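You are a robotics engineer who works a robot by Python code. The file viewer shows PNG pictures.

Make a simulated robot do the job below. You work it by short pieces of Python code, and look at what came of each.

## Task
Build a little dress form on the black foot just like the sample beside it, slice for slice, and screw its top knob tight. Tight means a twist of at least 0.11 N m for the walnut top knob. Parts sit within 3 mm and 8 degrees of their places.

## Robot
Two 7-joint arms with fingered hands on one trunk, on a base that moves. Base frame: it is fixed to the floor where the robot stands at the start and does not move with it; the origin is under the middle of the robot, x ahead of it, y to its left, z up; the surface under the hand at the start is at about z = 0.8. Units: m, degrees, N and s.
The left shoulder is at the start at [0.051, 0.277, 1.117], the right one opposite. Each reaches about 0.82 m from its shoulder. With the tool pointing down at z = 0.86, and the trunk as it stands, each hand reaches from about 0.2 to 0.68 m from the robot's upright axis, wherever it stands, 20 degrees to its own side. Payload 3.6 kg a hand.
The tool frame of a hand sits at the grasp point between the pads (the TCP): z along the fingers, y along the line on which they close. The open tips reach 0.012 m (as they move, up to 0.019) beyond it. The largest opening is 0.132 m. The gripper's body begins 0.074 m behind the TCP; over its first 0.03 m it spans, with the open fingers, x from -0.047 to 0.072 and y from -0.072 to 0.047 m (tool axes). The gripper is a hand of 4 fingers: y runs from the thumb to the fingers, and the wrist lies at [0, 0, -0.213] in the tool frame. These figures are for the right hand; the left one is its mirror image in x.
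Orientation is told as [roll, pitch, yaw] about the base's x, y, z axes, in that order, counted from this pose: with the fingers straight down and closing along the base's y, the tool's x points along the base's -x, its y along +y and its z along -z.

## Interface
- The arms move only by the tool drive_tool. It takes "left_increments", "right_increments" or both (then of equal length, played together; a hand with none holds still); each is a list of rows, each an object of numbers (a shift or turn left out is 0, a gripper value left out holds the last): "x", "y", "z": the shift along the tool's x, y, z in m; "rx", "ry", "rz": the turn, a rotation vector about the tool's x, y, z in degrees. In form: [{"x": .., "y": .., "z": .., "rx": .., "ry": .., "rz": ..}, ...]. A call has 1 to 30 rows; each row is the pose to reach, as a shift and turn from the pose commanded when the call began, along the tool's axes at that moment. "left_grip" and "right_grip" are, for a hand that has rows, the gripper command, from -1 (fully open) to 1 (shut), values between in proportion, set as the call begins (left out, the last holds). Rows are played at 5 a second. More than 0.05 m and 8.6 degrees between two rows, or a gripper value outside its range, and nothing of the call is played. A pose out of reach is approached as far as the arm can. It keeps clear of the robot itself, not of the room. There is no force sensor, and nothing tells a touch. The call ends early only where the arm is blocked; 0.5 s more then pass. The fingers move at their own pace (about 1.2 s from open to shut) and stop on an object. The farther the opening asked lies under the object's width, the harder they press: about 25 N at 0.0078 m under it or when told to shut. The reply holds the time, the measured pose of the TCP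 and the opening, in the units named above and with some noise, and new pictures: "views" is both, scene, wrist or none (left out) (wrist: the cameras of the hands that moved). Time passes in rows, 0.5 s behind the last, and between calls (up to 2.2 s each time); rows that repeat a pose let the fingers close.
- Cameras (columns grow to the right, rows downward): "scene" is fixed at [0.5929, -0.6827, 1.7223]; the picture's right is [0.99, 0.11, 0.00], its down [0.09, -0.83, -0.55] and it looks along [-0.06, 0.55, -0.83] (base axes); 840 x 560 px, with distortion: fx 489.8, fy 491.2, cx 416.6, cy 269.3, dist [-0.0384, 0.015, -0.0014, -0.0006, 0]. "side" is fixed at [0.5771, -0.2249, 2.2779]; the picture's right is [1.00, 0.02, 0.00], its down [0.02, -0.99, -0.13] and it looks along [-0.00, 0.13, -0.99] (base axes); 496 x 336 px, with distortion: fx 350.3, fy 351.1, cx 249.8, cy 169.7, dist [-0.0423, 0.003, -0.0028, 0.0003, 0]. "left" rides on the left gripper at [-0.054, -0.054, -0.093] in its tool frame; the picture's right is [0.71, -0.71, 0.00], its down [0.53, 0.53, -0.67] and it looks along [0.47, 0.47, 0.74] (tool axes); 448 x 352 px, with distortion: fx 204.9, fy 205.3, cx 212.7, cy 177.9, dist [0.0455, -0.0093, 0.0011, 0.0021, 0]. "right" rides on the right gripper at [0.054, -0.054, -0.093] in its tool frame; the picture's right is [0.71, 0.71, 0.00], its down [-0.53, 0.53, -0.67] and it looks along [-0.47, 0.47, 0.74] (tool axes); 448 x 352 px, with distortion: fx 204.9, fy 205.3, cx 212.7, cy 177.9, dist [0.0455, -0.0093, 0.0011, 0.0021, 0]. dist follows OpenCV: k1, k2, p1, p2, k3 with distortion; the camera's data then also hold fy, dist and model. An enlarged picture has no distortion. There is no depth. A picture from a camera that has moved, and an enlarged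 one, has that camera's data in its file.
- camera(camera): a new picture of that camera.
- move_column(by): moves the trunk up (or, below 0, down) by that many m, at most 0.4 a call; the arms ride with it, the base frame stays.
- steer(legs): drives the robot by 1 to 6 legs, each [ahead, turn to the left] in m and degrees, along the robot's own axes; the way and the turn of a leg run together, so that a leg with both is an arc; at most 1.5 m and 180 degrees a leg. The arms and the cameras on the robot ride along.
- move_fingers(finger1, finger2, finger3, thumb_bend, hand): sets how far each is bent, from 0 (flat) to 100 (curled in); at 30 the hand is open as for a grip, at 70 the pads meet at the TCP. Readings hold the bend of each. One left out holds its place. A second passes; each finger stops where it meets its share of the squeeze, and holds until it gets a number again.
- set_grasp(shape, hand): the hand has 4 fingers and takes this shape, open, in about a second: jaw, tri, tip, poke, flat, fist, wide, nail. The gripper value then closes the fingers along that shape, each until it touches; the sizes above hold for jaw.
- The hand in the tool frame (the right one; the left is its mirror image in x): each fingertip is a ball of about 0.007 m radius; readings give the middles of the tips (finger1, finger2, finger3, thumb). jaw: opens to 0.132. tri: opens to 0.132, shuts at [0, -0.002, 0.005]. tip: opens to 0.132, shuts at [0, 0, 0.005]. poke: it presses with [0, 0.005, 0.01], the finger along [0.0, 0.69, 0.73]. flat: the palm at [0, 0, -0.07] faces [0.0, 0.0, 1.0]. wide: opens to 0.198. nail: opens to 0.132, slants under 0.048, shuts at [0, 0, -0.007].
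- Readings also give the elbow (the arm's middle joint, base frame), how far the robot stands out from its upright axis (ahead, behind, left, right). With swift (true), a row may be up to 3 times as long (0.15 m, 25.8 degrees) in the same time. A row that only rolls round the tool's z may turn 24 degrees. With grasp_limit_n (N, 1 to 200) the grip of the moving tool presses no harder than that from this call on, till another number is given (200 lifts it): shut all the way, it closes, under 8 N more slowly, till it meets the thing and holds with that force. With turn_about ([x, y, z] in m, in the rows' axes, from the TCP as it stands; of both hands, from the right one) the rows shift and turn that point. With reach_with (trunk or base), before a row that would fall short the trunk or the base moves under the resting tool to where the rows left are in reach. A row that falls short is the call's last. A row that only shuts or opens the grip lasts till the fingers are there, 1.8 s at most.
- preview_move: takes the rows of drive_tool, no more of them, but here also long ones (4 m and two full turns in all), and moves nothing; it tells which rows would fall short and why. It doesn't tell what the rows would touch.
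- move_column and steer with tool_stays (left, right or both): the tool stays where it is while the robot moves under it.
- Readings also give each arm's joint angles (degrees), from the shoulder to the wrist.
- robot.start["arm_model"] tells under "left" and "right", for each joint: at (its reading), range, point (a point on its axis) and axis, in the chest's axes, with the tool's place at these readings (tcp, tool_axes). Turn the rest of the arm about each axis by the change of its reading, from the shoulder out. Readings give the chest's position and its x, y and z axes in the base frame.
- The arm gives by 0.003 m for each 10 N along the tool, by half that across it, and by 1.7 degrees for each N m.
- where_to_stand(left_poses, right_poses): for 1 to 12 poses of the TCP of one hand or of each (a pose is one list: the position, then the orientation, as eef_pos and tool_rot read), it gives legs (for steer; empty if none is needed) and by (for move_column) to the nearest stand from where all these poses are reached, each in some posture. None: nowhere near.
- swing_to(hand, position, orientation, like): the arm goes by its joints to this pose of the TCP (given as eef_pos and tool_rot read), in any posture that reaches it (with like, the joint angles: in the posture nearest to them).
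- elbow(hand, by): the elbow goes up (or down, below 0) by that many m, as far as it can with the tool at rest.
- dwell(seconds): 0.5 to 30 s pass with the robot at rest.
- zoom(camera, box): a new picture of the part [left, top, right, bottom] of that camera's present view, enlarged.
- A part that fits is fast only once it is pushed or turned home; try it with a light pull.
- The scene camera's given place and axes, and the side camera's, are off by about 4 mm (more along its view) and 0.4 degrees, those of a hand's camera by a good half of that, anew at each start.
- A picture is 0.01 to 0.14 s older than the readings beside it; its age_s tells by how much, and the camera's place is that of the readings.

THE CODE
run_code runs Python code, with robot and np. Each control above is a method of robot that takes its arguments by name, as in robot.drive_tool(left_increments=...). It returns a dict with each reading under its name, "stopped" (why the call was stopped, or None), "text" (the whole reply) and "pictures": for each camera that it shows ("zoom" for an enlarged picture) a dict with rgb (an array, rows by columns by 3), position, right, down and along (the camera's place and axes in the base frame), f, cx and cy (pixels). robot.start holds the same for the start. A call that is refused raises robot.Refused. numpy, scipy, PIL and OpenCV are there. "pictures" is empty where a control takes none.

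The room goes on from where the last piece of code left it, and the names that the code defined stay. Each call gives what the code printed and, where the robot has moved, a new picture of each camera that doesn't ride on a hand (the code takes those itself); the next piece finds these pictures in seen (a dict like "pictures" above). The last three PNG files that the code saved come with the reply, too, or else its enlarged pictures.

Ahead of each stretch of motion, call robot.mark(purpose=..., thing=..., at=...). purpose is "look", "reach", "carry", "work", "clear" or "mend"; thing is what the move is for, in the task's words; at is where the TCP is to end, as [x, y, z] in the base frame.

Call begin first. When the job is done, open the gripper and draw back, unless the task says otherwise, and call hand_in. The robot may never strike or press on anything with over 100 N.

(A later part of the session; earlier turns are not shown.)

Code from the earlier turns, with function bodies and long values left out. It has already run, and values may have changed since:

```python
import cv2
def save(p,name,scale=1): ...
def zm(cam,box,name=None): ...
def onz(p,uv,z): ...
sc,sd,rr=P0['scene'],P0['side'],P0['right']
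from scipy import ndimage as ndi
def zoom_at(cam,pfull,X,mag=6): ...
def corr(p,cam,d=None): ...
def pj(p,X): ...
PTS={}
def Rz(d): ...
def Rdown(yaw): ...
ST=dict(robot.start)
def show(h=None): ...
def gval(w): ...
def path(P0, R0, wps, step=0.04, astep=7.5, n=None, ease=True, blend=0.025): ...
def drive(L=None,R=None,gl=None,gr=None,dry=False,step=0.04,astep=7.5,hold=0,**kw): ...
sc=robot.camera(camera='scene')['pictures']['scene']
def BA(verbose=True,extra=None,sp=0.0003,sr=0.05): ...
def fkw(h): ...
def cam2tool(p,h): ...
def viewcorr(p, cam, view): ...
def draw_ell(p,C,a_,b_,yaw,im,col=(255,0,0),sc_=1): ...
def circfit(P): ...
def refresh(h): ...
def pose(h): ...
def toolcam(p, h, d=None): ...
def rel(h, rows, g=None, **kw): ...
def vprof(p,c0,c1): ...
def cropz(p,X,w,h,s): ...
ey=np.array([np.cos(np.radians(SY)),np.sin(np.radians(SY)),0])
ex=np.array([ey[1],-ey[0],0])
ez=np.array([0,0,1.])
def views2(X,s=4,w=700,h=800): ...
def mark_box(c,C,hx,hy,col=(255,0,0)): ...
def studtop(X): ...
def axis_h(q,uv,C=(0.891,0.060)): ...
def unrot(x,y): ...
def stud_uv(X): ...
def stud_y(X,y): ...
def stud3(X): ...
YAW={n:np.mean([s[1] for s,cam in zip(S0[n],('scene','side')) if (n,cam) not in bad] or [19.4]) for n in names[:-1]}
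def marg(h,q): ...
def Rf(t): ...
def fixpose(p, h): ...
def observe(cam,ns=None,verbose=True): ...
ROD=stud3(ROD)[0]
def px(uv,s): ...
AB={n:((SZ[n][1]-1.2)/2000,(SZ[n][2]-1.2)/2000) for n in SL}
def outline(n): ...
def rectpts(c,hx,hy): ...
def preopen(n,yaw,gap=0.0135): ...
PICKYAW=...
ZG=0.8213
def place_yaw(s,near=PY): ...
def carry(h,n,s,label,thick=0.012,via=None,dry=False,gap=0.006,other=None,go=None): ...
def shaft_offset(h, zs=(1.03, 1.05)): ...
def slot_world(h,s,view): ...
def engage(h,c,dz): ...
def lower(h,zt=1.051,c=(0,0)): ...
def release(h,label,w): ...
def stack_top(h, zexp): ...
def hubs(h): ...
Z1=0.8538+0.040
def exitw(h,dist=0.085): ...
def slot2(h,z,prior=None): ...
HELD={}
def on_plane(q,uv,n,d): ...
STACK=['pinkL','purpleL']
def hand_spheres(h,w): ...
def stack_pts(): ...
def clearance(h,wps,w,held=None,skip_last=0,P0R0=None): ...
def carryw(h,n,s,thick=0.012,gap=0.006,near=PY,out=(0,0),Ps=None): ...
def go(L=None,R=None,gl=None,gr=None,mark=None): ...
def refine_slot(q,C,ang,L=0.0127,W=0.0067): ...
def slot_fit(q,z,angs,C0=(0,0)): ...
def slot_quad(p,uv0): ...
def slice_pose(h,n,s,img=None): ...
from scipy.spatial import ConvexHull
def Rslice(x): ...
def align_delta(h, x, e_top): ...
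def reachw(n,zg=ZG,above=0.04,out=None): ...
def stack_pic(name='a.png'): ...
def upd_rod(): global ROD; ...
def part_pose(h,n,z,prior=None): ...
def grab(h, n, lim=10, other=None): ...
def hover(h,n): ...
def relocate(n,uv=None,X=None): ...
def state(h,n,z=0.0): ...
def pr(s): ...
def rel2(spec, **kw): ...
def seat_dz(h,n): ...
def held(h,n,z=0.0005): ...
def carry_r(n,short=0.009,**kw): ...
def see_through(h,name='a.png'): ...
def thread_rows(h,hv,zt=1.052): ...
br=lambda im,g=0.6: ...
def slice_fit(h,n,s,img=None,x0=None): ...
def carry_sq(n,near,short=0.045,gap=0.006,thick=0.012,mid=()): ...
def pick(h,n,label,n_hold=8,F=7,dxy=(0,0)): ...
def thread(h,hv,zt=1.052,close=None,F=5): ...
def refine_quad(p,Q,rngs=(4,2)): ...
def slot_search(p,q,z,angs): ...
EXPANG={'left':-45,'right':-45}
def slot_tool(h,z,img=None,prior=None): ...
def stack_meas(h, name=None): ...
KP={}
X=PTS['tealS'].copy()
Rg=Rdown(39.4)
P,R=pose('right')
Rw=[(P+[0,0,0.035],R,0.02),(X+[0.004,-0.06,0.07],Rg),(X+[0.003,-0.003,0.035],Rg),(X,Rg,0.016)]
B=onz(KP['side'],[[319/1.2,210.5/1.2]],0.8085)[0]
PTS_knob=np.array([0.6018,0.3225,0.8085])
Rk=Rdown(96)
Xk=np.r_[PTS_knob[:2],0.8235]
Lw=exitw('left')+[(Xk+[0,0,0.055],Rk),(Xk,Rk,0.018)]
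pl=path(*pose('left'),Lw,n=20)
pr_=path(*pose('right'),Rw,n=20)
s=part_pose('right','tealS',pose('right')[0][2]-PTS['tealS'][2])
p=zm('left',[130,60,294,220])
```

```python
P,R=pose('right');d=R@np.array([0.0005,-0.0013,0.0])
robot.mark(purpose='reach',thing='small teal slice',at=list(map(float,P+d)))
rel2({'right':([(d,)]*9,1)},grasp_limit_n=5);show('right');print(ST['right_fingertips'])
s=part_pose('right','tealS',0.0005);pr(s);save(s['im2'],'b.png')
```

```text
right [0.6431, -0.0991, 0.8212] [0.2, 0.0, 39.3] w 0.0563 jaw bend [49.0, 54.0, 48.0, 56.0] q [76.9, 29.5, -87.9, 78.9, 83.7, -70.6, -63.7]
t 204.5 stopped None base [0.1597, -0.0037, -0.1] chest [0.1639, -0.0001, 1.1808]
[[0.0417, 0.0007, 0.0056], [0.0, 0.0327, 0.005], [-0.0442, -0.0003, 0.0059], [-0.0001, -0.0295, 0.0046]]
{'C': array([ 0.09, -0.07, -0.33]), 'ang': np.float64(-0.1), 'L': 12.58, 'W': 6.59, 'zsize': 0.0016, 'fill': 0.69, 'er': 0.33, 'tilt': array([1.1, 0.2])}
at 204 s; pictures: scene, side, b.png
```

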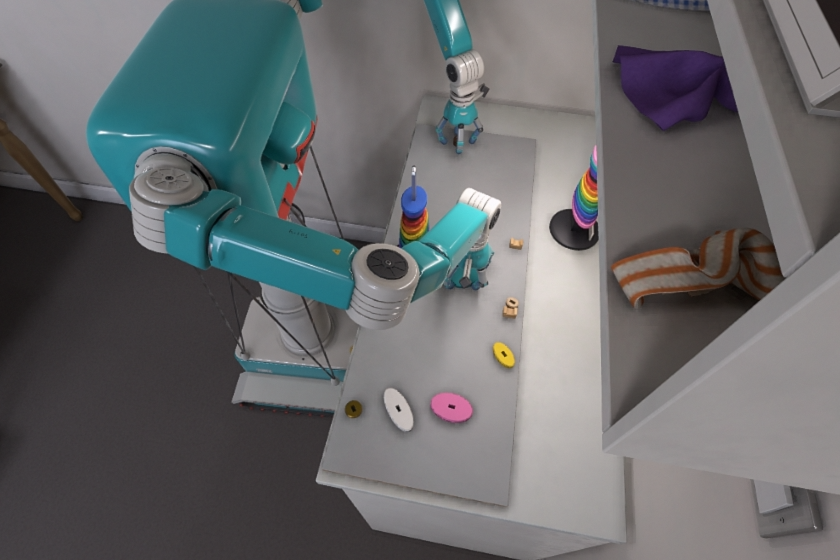

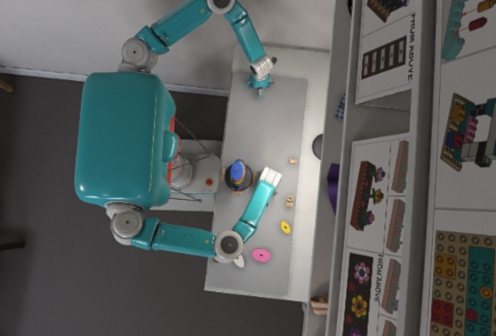

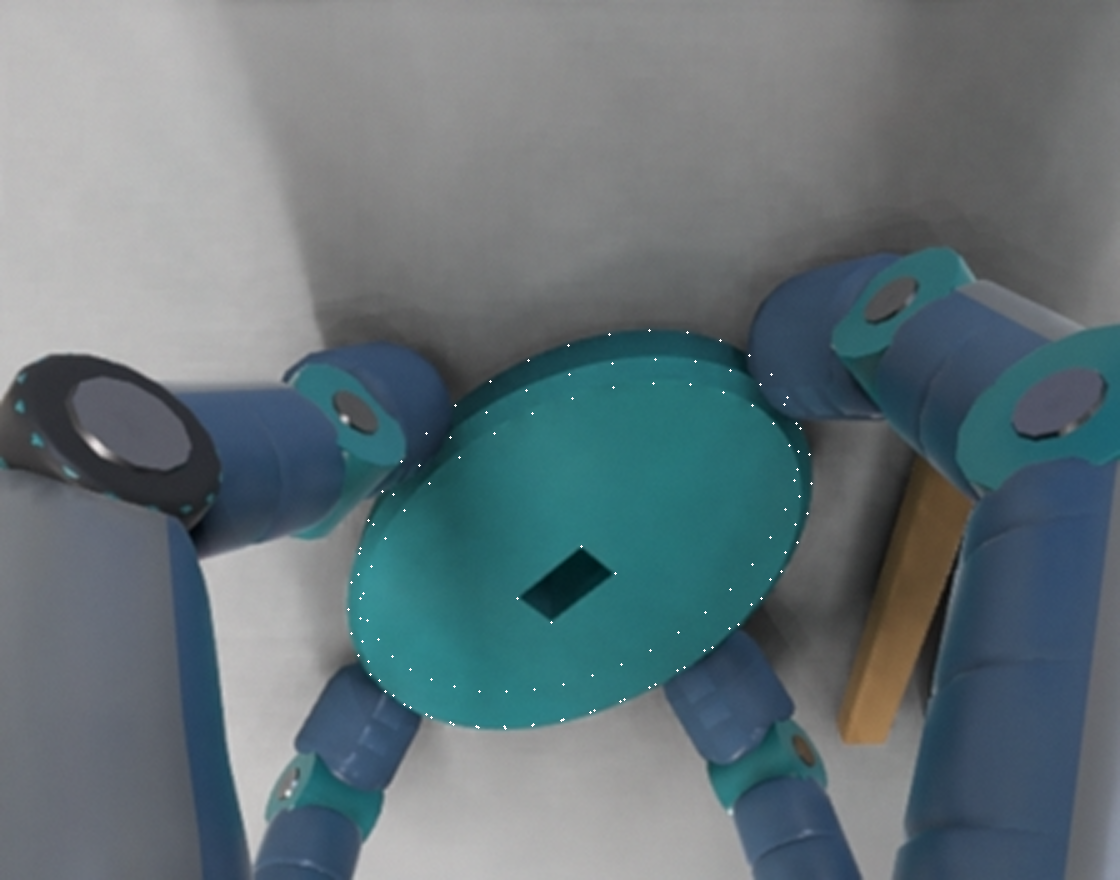

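```python
s0=s;robot.mark(purpose='carry',thing='small teal slice',at=list(map(float,pose('right')[0]+[0,0,0.015])))
rel2({'right':([([0,0,0.007],),([0,0,0.015],)],None)});print(ST['right_fingertips'])
s=held('right','tealS');assert np.linalg.norm(s['C']-s0['C'])<0.0015
s=slot_tool('right',0.0007);s['x']=np.r_[s['C'],0,0,s['ang']];HELD['right']=s;pr(s)
Rw=carryw('right','tealS',s,gap=0.007,near=85.6)[1:]
print([w[0].round(3) for w in Rw],clearance('right',Rw,0.062,held='tealS',skip_last=3))
go(R=Rw,mark=('carry','small teal slice',Rw[-1][0]))
s=slot_tool('right',0.0007);pr(s);save(s['im'],'b.png')
def stack_view(h,name='a.png',d=(0,0,0),mag=4):
    P,R=pose(h);n=STACK[-1];a,b=AB[n];Xr=np.array([ROD[0],ROD[1],Z1+0.012*len(STACK)])+d
    pf=toolcam(robot.camera(camera=h)['pictures'][h],h);q=toolcam(zoom_at(h,pf,R.T@(Xr-P),mag),h)
    im=br(cv2.resize(q['rgb'],None,fx=2.5,fy=2.5,interpolation=cv2.INTER_CUBIC),0.85)
    pts=[Xr+sx*0.003*ex+sy*0.006*ey+z*ez for z in np.arange(0,0.05,0.005) for sx in(-1,1) for sy in(-1,1)]
    for u_,v in pj(q,(np.array(pts)-P)@R): cv2.circle(im,(int(2.5*u_+1),int(2.5*v+1)),2,(0,255,0),-1)
    t=np.linspace(0,6.28,90)
    for u_,v in pj(q,(Xr+np.outer((b-.002)*np.sin(t),ex)+np.outer((a-.002)*np.cos(t),ey)-P)@R): cv2.circle(im,(int(2.5*u_+1),int(2.5*v+1)),1,(255,255,255) if n!='white' else (255,0,0),-1)
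    save(im,name);U=pj(q,(np.array([Xr,Xr+0.001*ex,Xr+0.001*ey])-P)@R)*2.5
    print('px per mm ex',(U[1]-U[0]).round(1),'ey',(U[2]-U[0]).round(1),'slot-stud by readings',((P+R@HELD[h]['C']-ROD)*1000).round(2))
stack_view('right')
```

```text
[[0.0417, 0.0007, 0.0056], [0.0, 0.0327, 0.005], [-0.0431, 0.0009, 0.0053], [-0.0001, -0.0295, 0.0046]]
tealS t 205.5 z 0.8361 w 0.0563 r [0.0417, 0.0327, 0.0431, 0.0295]
{'C': array([ 0.16, -0.13, -0.39]), 'ang': np.float64(-0.3), 'L': 12.59, 'W': 6.58, 'zsize': 0.0016, 'fill': 0.69, 'er': 0.25, 'tilt': array([1.1, 0.5])}
{'C': array([-0.47,  0.49,  0.7 ]), 'ang': -0.04, 'L': 12.62, 'W': 6.6, 'zsize': 0.0015, 'fill': 0.69}
[array([ 0.668, -0.105,  1.056]), array([ 0.629, -0.097,  1.132]), array([ 0.55 , -0.08 ,  1.144]), array([ 0.526, -0.074,  1.128])] min clearance 16.1 mm at [ 0.535 -0.077  1.134]
left [0.6011, 0.3233, 0.8232] [-0.3, 0.2, 95.9] w 0.0545 jaw bend [53.0, 53.0, 53.0, 54.0] q [92.6, 58.8, -124.9, 99.7, -82.4, 41.9, 57.1]
right [0.5264, -0.0743, 1.1275] [0.3, 0.1, 85.3] w 0.0563 jaw bend [49.0, 54.0, 48.0, 56.0] q [102.3, 42.6, -66.8, 106.8, 110.1, -96.2, -87.4]
t 208.8 stopped None base [0.1597, -0.0037, -0.1] chest [0.1639, -0.0002, 1.1821]
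{'C': array([-0.58,  0.49,  0.7 ]), 'ang': -0.16, 'L': 12.59, 'W': 6.59, 'zsize': 0.0017, 'fill': 0.68}
px per mm ex [-7.6 -7.5] ey [-7.5  7.6] slot-stud by readings [-0.52  1.08 18.27]
at 209 s; pictures: scene, side, b.png, a.png
```

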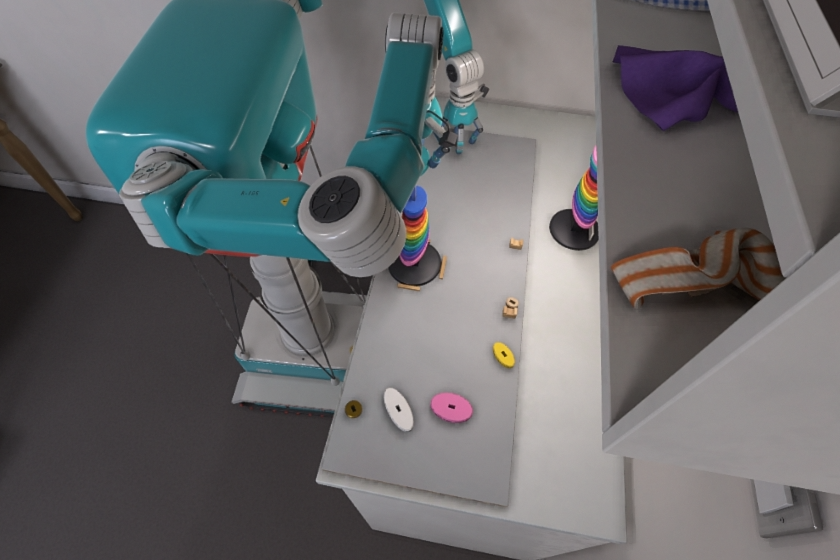

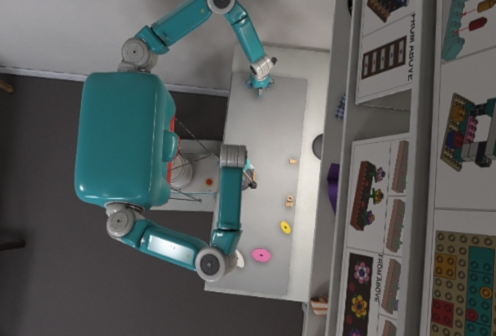

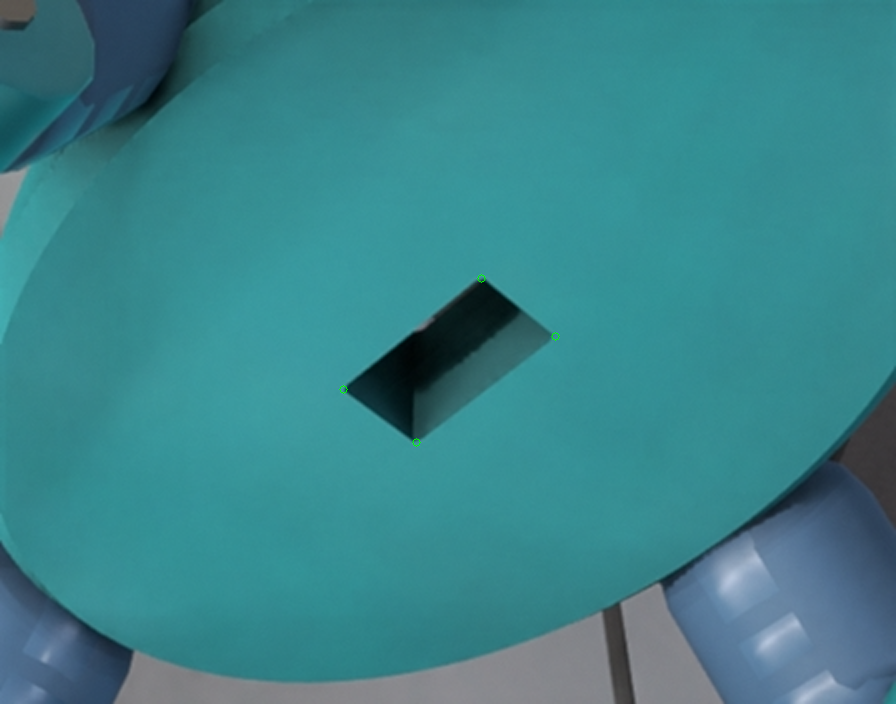

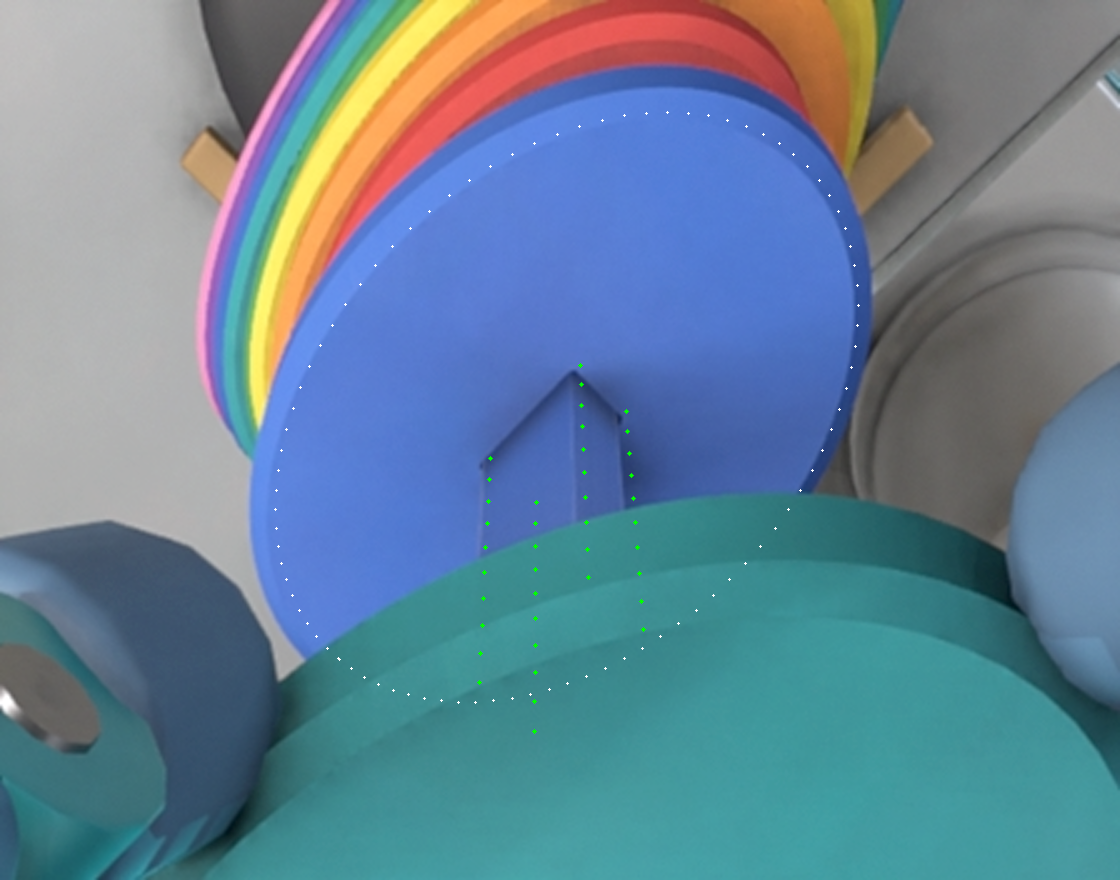

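```python
hv=dict(c=np.array([0.0007,-0.0002,0]),rv=np.array([0,0,0.2]))
robot.mark(purpose='carry',thing='small teal slice',at=[float(ROD[0]),float(ROD[1]),1.046])
p=thread('right',hv,zt=1.046);save(cv2.resize(p['rgb'],None,fx=2,fy=2),'a.png');show('right')
```

```text
right at [ 0.5263 -0.073   1.0457] [-0.2, 0.1, 85.9] 0.0556
right [0.5274, -0.0732, 1.0459] [-0.2, 0.1, 85.9] w 0.0556 jaw bend [49.0, 54.0, 48.0, 56.0] q [95.3, 41.0, -72.7, 111.7, 100.7, -89.0, -85.6]
t 211.1 stopped None base [0.1597, -0.0037, -0.1] chest [0.1638, 0.0007, 1.1803]
at 211 s; pictures: scene, side, a.png
```

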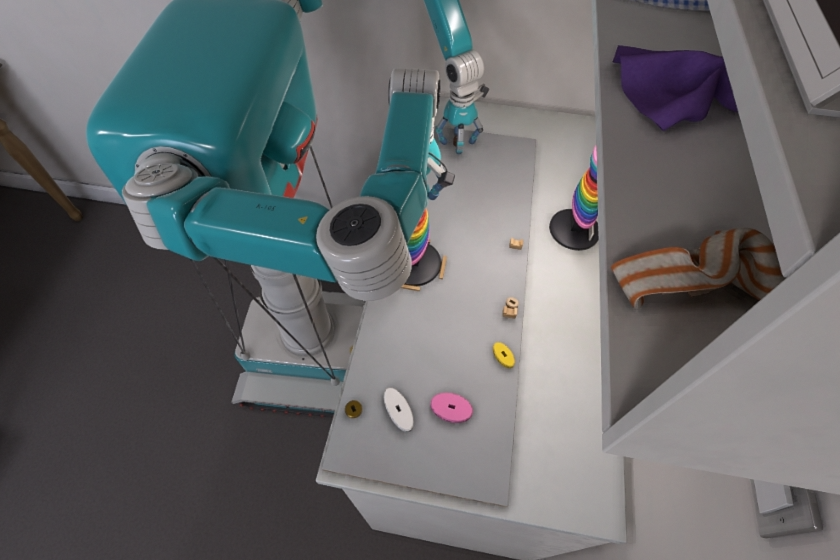

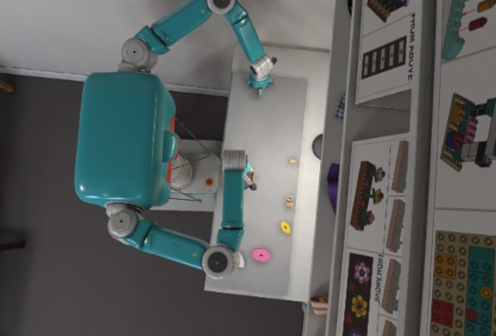

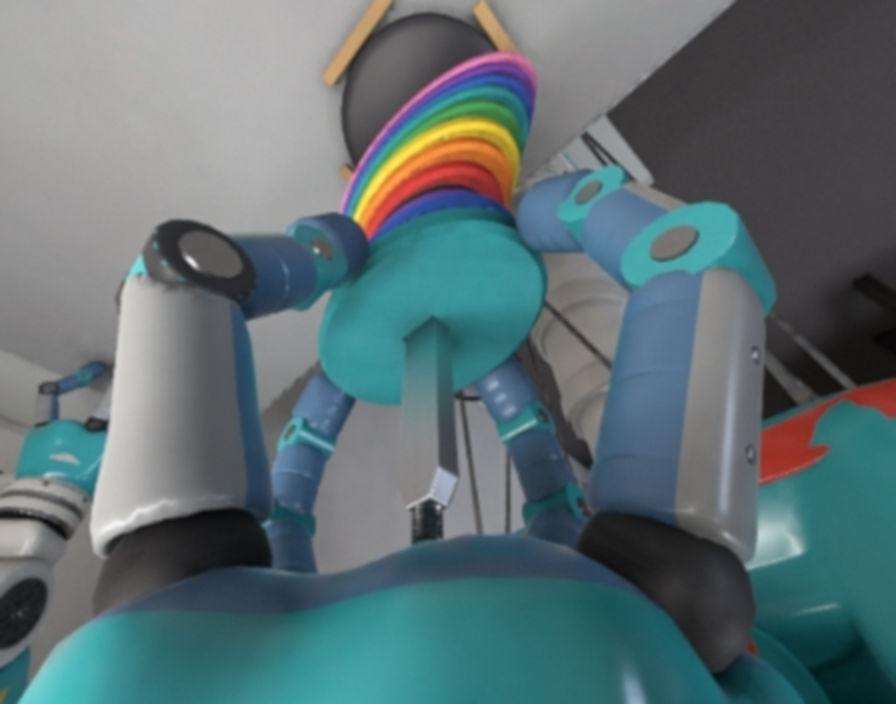

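```python
robot.mark(purpose='clear',thing='small teal slice',at=list(map(float,pose('right')[0])))
rel2({'right':([([0,0,0],)]*3,gval(0.081))});STACK.append('tealS');print(ST['right_fingertips'])
P,R=pose('right');dc=Rz(310.6)[:,0]
Rw=[(P+[0,0,0.018]+0.002*dc,R,0.018),(P+0.075*dc+[0,0,0.035],R,0.032)]+reachw('pinkS')
print(clearance('right',Rw,0.081));EXPANG['right']=-45
go(R=Rw,mark=('reach','small pink slice',Rw[-1][0]))
stack_pic('a.png');upd_rod()
s=part_pose('right','pinkS',pose('right')[0][2]-PTS['pinkS'][2]);pr(s);save(s['im2'],'b.png')
```

```text
[[0.0482, 0.0002, 0.0058], [-0.0001, 0.0466, 0.0049], [-0.0467, 0.0001, 0.0048], [0.0005, -0.0469, 0.0061]]
min clearance 6.2 mm at [ 0.527 -0.074  1.054]
left [0.6009, 0.3233, 0.8233] [-0.3, 0.2, 95.9] w 0.0549 jaw bend [53.0, 53.0, 53.0, 54.0] q [92.6, 58.8, -124.9, 99.6, -82.5, 41.9, 57.1]
right [0.6277, -0.3958, 0.8227] [0.1, 0.0, -56.0] w 0.0813 jaw bend [45.0, 46.0, 45.0, 46.0] q [64.0, 68.0, -84.7, 89.2, 87.6, -63.4, 1.0]
t 218.1 stopped None base [0.1597, -0.0037, -0.1] chest [0.1637, -0.0002, 1.1813]
rod top [ 0.526  -0.0738  1.1086] 0.99 0.95 used
{'C': array([1.9 , 0.36, 0.45]), 'ang': np.float64(-45.22), 'L': 12.65, 'W': 6.66, 'zsize': 0.0022, 'fill': 0.69, 'er': 0.25, 'tilt': array([ 0.6, -0.2])}
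at 218 s; pictures: scene, side, a.png, b.png
```

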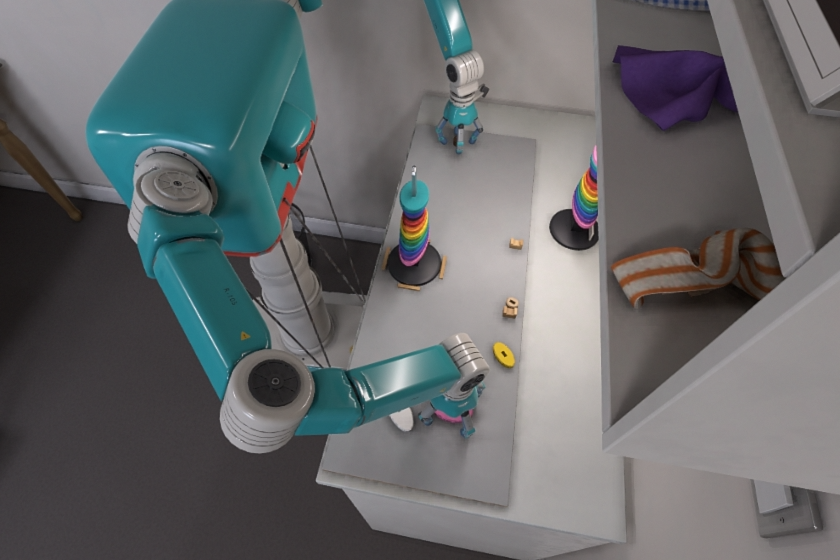

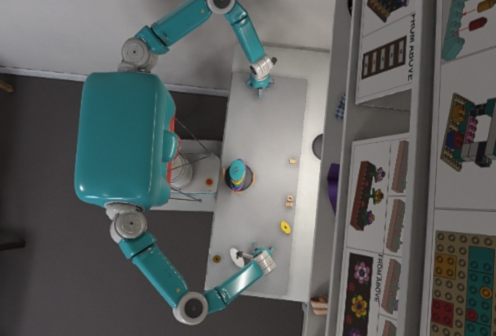

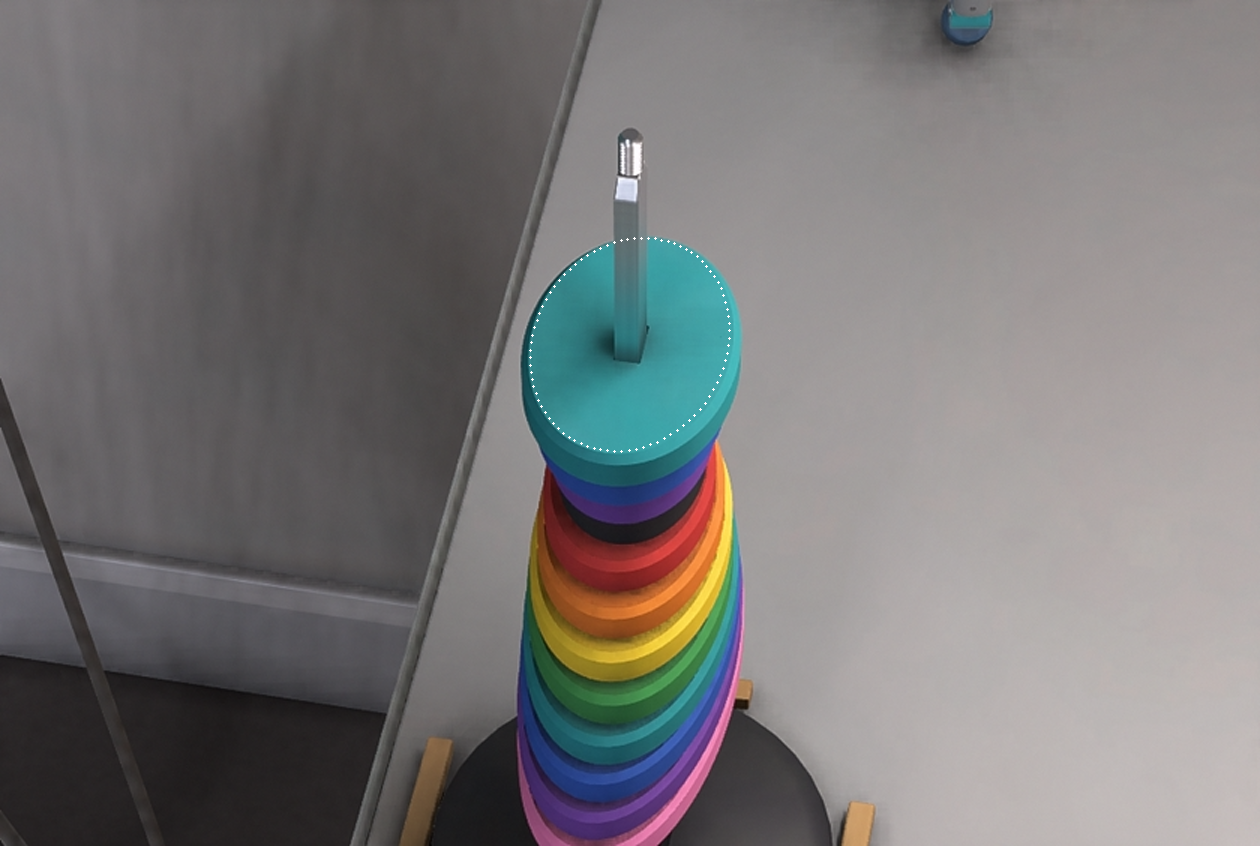

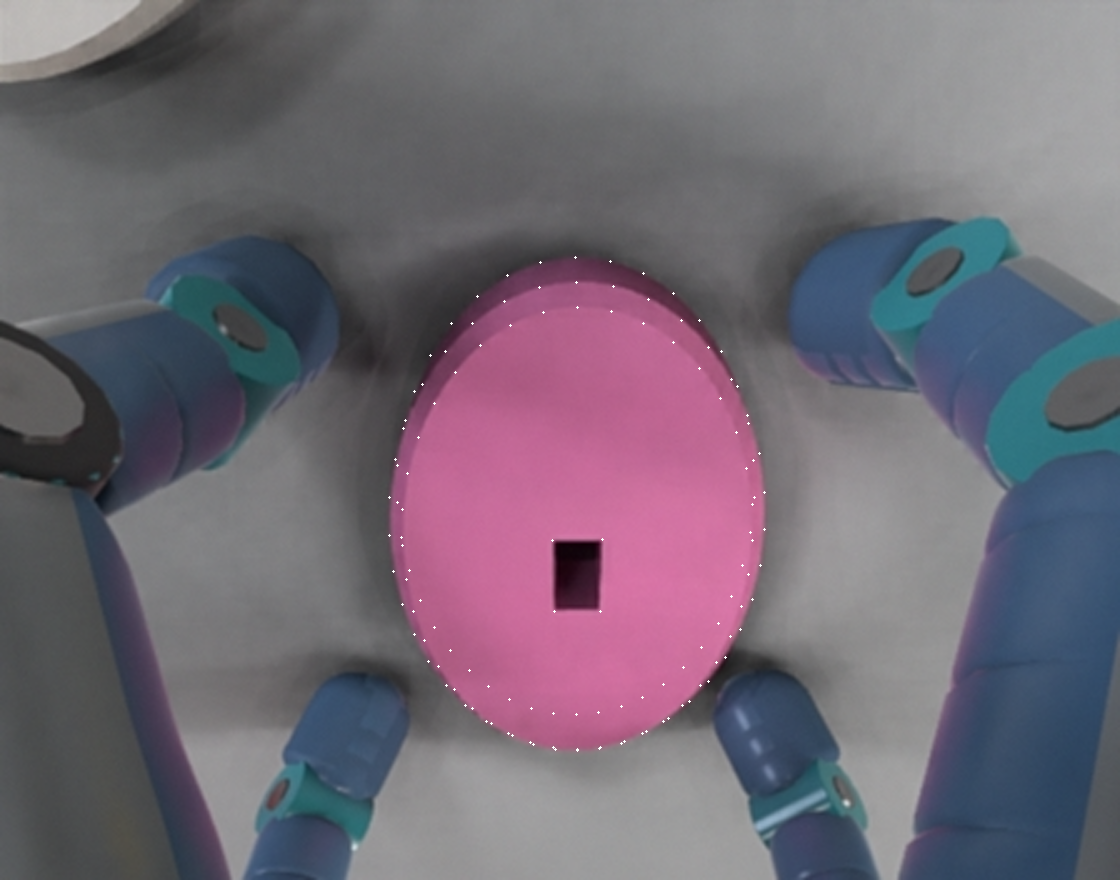

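```python
def pick(h,n,label,s,n_hold=8,F=5):
    P,R=pose(h);z=0.5*(s['C'][2]+s['zsize'])-0.0003;d=R@np.array([s['C'][0]+0.0003,s['C'][1]+0.0005,0])*0.8;d[2]=-float(np.clip(z-0.0002,0,0.002));print('shift',(d*1000).round(1))
    robot.mark(purpose='reach',thing=label,at=list(map(float,P+d)))
    rel2({h:([(d,)]*n_hold,1)},grasp_limit_n=F);print(ST[h+'_fingertips'])
    robot.mark(purpose='carry',thing=label,at=list(map(float,P+[0,0,0.015])))
    rel2({h:([([0,0,0.007],),([0,0,0.015],)],None)});print(ST[h+'_fingertips'])
    s=held(h,n);assert s['C'][2]<0.0025 and s['zsize']<0.003 and np.abs(s['tilt']).max()<3.5
    return s
s=pick('right','pinkS','small pink slice',s)
Rw=carry_r('pinkS',gap=0.007);print(clearance('right',Rw,0.058,held='pinkS',skip_last=3))
go(R=Rw,mark=('carry','small pink slice',Rw[-1][0]))
hv=hover('right','pinkS');save(HELD['right']['im2'],'b.png')
hv=see_through('right','a.png')
```

```text
shift [-0.4  1.8 -0.8]
[[0.0376, 0.0003, 0.0055], [-0.0001, 0.0349, 0.0051], [-0.0371, 0.0006, 0.0043], [0.0003, -0.034, 0.0051]]
[[0.0376, 0.0003, 0.0055], [-0.0001, 0.0349, 0.0051], [-0.0356, -0.0004, 0.0057], [0.0003, -0.034, 0.0051]]
pinkS t 220.9 z 0.8345 w 0.0565 r [0.0376, 0.0349, 0.0356, 0.034]
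{'C': array([ 0.74, -0.61,  0.41]), 'ang': np.float64(-40.61), 'L': 12.52, 'W': 6.59, 'zsize': 0.0019, 'fill': 0.69, 'er': 0.27, 'tilt': array([0.8, 0. ])}
min clearance 17.9 mm at [ 0.529 -0.092  1.136]
left [0.6011, 0.3232, 0.8232] [-0.3, 0.2, 95.9] w 0.0551 jaw bend [53.0, 53.0, 53.0, 54.0] q [92.4, 58.6, -124.9, 99.5, -82.5, 41.7, 57.1]
right [0.5266, -0.0788, 1.1278] [0.3, 0.4, 45.0] w 0.0573 jaw bend [52.0, 53.0, 52.0, 53.0] q [102.2, 43.6, -67.3, 107.7, 110.5, -95.4, -47.2]
t 224.6 stopped None base [0.1597, -0.0037, -0.1] chest [0.1644, -0.0007, 1.1823]
{'C': array([ 0.47, -0.2 ,  0.74]), 'ang': np.float64(-40.4), 'L': 12.59, 'W': 6.61, 'zsize': 0.0014, 'fill': 0.66, 'er': 0.27, 'tilt': array([ 0.7, -2. ])}
moved in grip 0.6 mm; slot-stud mm: readings [-1.   -4.74 17.86] landmarks(0) [-1.   -4.74 17.86] scene None
turn [-0.9  1.5  0.2] shift [1.02 4.75 0.  ]
stud vs readings (ex,ey) mm 0.26 0.00 score 0.06
turn [0.  0.  0.2] shift [1.27 4.73 0.  ]
at 225 s; pictures: scene, side, b.png, a.png
```

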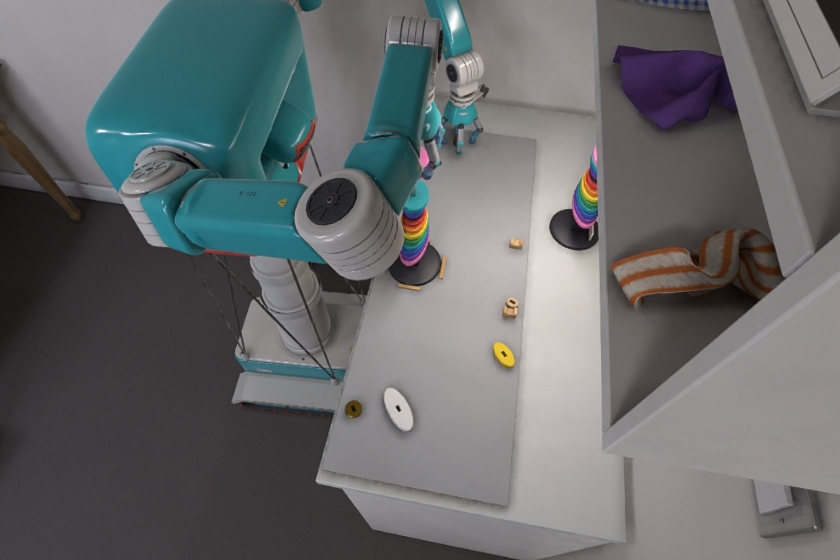

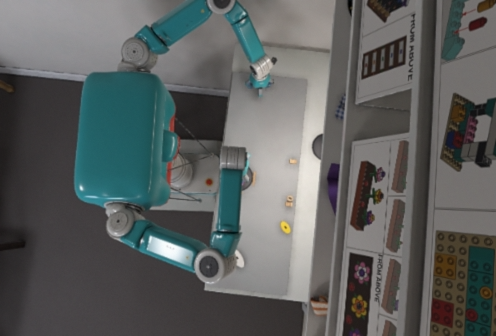

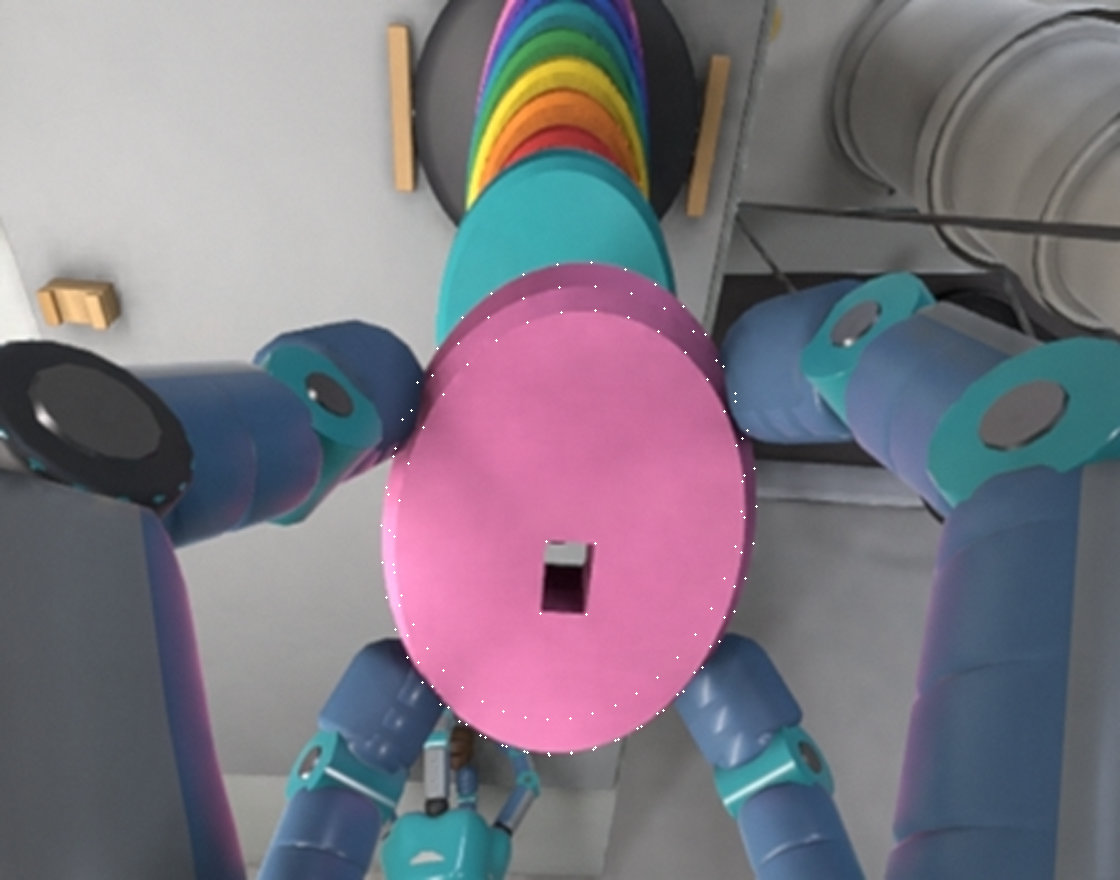

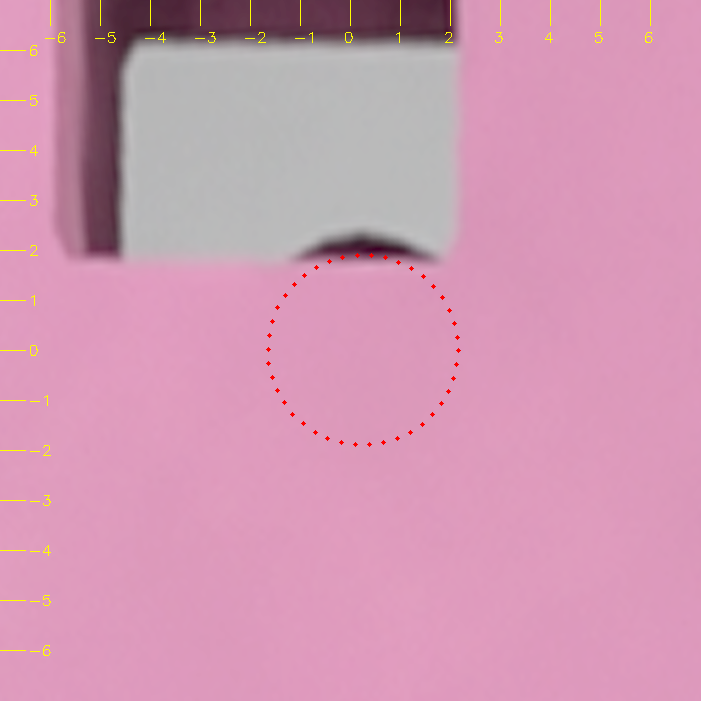

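```python
hv['c']=np.array([0.00133,0.0051,0])
robot.mark(purpose='carry',thing='small pink slice',at=[float(ROD[0]),float(ROD[1]),1.0515])
p=thread('right',hv,zt=1.0515);save(cv2.resize(p['rgb'],None,fx=2,fy=2),'a.png');show('right')
print(YAW['white'],PICKYAW['white'],preopen('white',PICKYAW['white']))
```

```text
right at [ 0.5277 -0.0745  1.0519] [0.1, 0.1, 45.2] 0.0574
right [0.5283, -0.0752, 1.0523] [0.1, 0.1, 45.2] w 0.0574 jaw bend [52.0, 53.0, 52.0, 53.0] q [96.0, 41.6, -72.9, 111.4, 101.9, -88.8, -45.5]
t 227.1 stopped None base [0.1597, -0.0037, -0.1] chest [0.1627, 0.0005, 1.1811]
-55.5 79.5 (np.float64(0.065), (np.float64(0.028636572959584966), 'brass'))
at 227 s; pictures: scene, side, a.png
```

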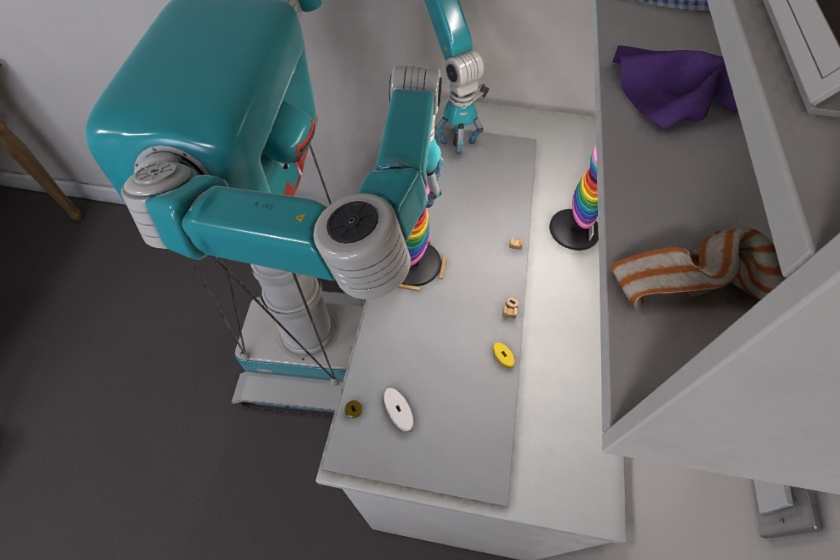

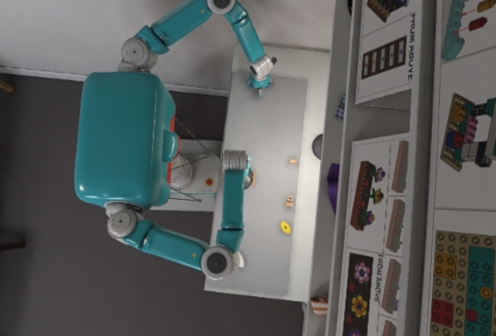

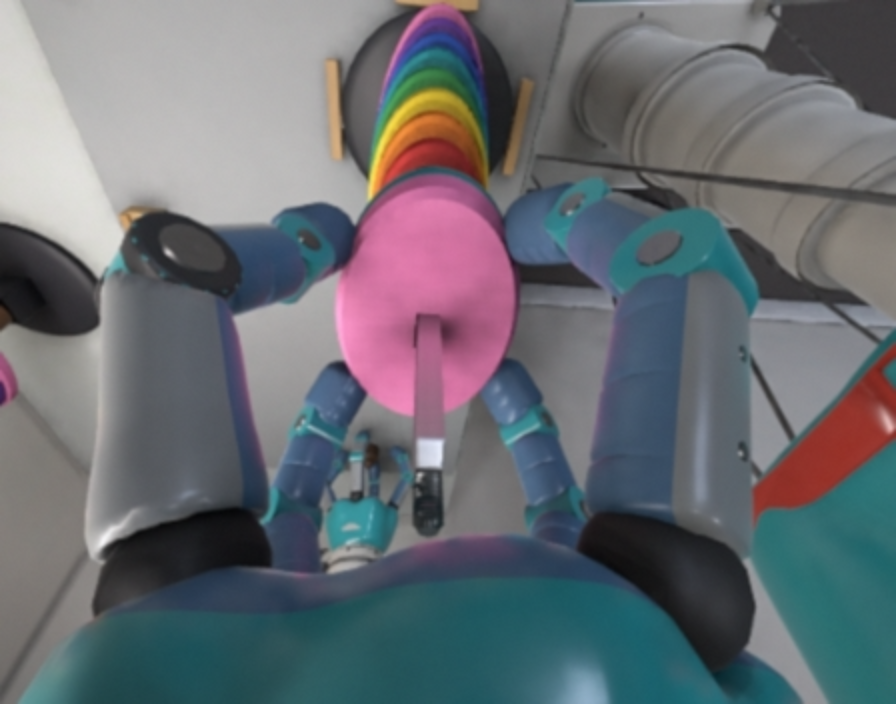

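```python
def leave(n,label,w,wps,nxt,az=265.6,up=0.018):
    robot.mark(purpose='clear',thing=label,at=list(map(float,pose('right')[0])))
    rel2({'right':([([0,0,0],)]*2,gval(w))});STACK.append(n);print(ST['right_fingertips'])
    P,R=pose('right');dc=Rz(az)[:,0]
    Rw=[(P+[0,0,up]+0.002*dc,R,0.018),(P+0.075*dc+[0,0,up+0.017],R,0.032)]+wps
    print(clearance('right',Rw,w))
    go(R=Rw,mark=('reach',nxt,Rw[-1][0]))
    stack_pic('a.png');upd_rod()
leave('pinkS','small pink slice',0.068,reachw('white'),'white slice')
s=part_pose('right','white',pose('right')[0][2]-PTS['white'][2]);pr(s);save(s['im2'],'b.png')
```

```text
[[0.0411, -0.0006, 0.0052], [0.0008, 0.0399, 0.0055], [-0.0406, 0.0002, 0.0058], [0.0004, -0.0398, 0.0052]]
min clearance -1.2 mm at [ 0.528 -0.075  1.056]
left [0.6011, 0.3233, 0.8233] [-0.3, 0.2, 95.9] w 0.0551 jaw bend [53.0, 53.0, 53.0, 54.0] q [92.1, 58.4, -124.9, 99.3, -82.6, 41.5, 57.2]
right [0.529, -0.41, 0.8224] [0.0, 0.4, 79.3] w 0.0675 jaw bend [49.0, 50.0, 49.0, 50.0] q [54.4, 81.3, -81.4, 111.5, 78.1, -60.9, -124.1]
t 231.8 stopped None base [0.1597, -0.0037, -0.1] chest [0.1624, -0.0003, 1.184]
rod top [ 0.5275 -0.0742  1.1086] 0.99 0.83 used
{'C': array([-0.6 , -3.41, -0.87]), 'ang': np.float64(-45.66), 'L': 12.75, 'W': 6.65, 'zsize': 0.0024, 'fill': 0.69, 'er': 0.09, 'tilt': array([ 4.1, -6.8])}
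at 232 s; pictures: scene, side, a.png, b.png
```

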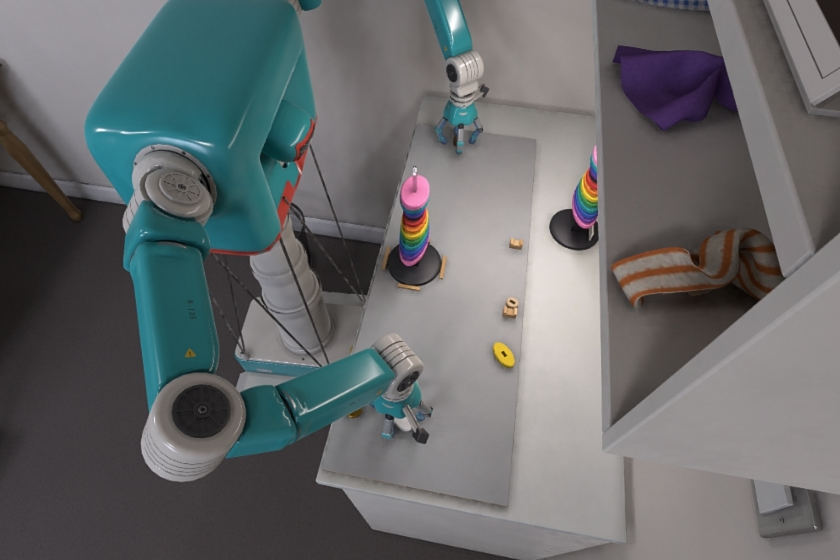

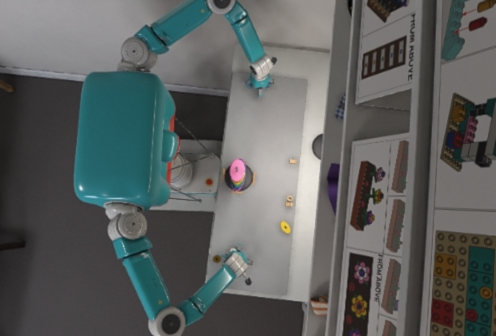

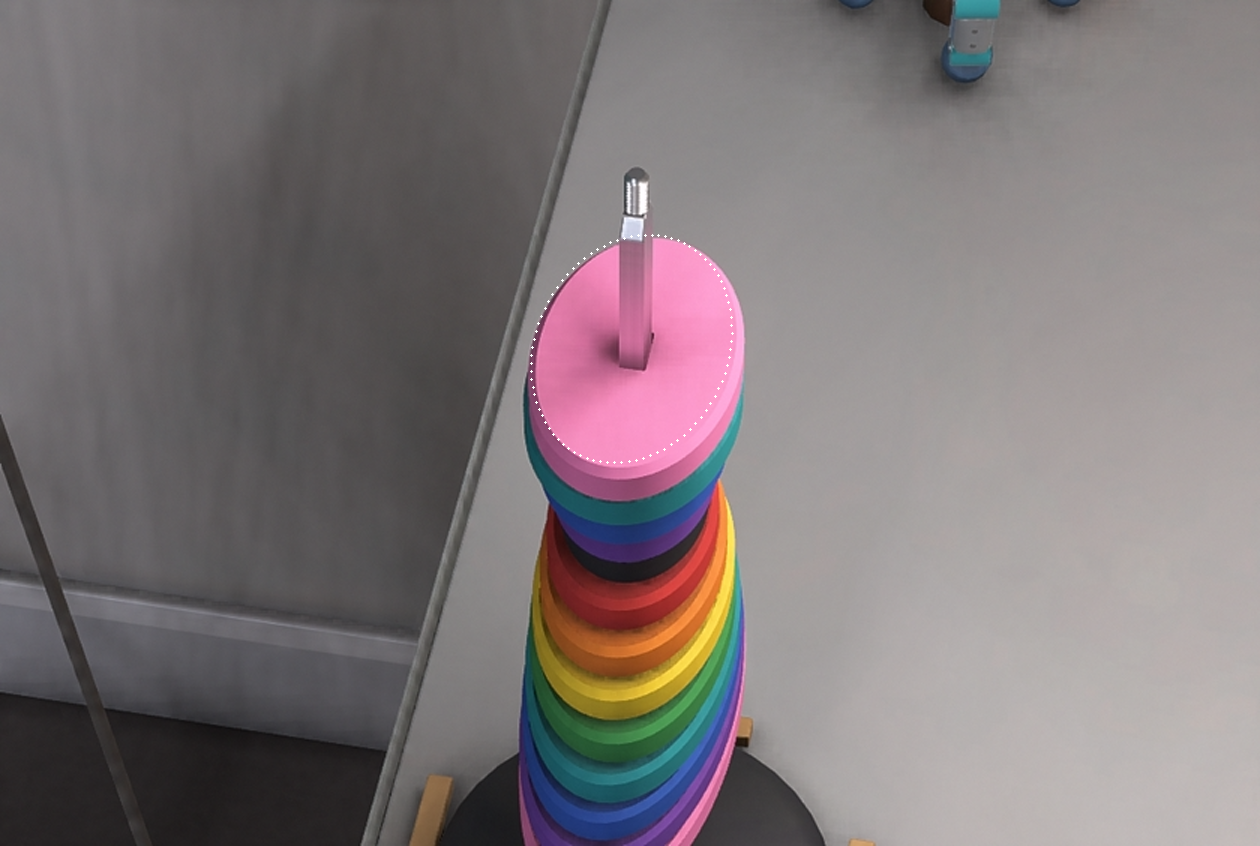

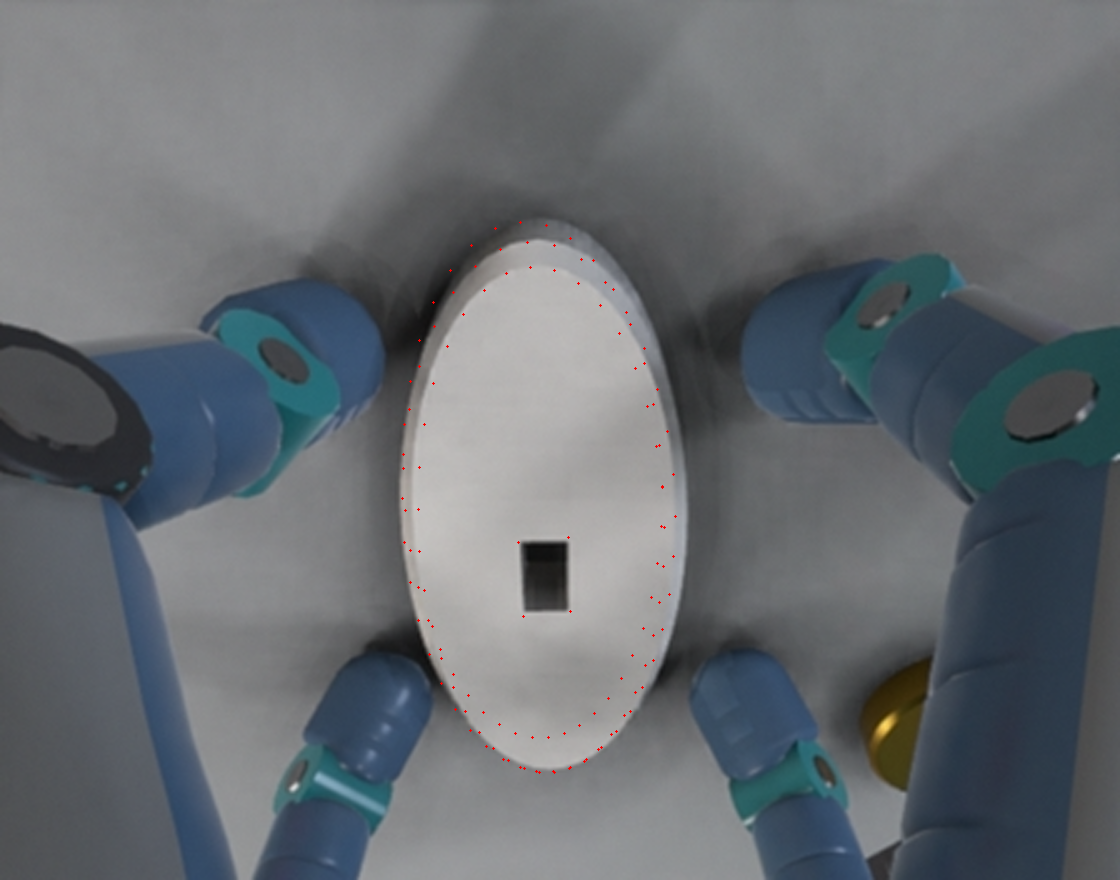

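```python
def fit_ab(h,n,z):
    s=slot_tool(h,z);p=zm(h,[100,20,324,240]);q=toolcam(p,h);lf=np.log(ndi.gaussian_filter(p['rgb'].astype(float),(0.7,0.7,0))+12);G=np.sqrt(np.minimum(np.sqrt((np.gradient(lf,axis=0)**2+np.gradient(lf,axis=1)**2).sum(2)),0.12))
    t=np.linspace(0,2*np.pi,120,endpoint=False);best=(-1,);a0,b0=AB[n]
    for a in a0+np.arange(-0.002,0.0021,0.0001):
        for b in b0+np.arange(-0.002,0.0026,0.0001):
            M=np.vstack([np.c_[(a-da)*np.cos(t),(b-da)*np.sin(t),0*t+dz] for dz,da in((0,0.002),(0.002,0),(0.010,0))])@Rz(s['ang']).T+s['C']
            U=pj(q,M);U=U[ConvexHull(U).vertices];sc_=ndi.map_coordinates(G,[U[:,1],U[:,0]],order=1).mean()
            if sc_>best[0]: best=(sc_,a,b)
    print(n,AB[n],best);return best[1:]
AB['white']=fit_ab('right','white',0.0018)
s=part_pose('right','white',0.0018);pr(s);save(s['im2'],'b.png')
```

```text
white (0.043075946044921876, 0.018574647521972656) (np.float64(0.3373107940222816), np.float64(0.044775946044921876), np.float64(0.01987464752197266))
{'C': array([-3.44, -0.79,  3.98]), 'ang': np.float64(-45.93), 'L': 12.63, 'W': 6.62, 'zsize': 0.0025, 'fill': 0.69, 'er': 0.08, 'tilt': array([ 4.6, -7.5])}
at 232 s; pictures: b.png
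```

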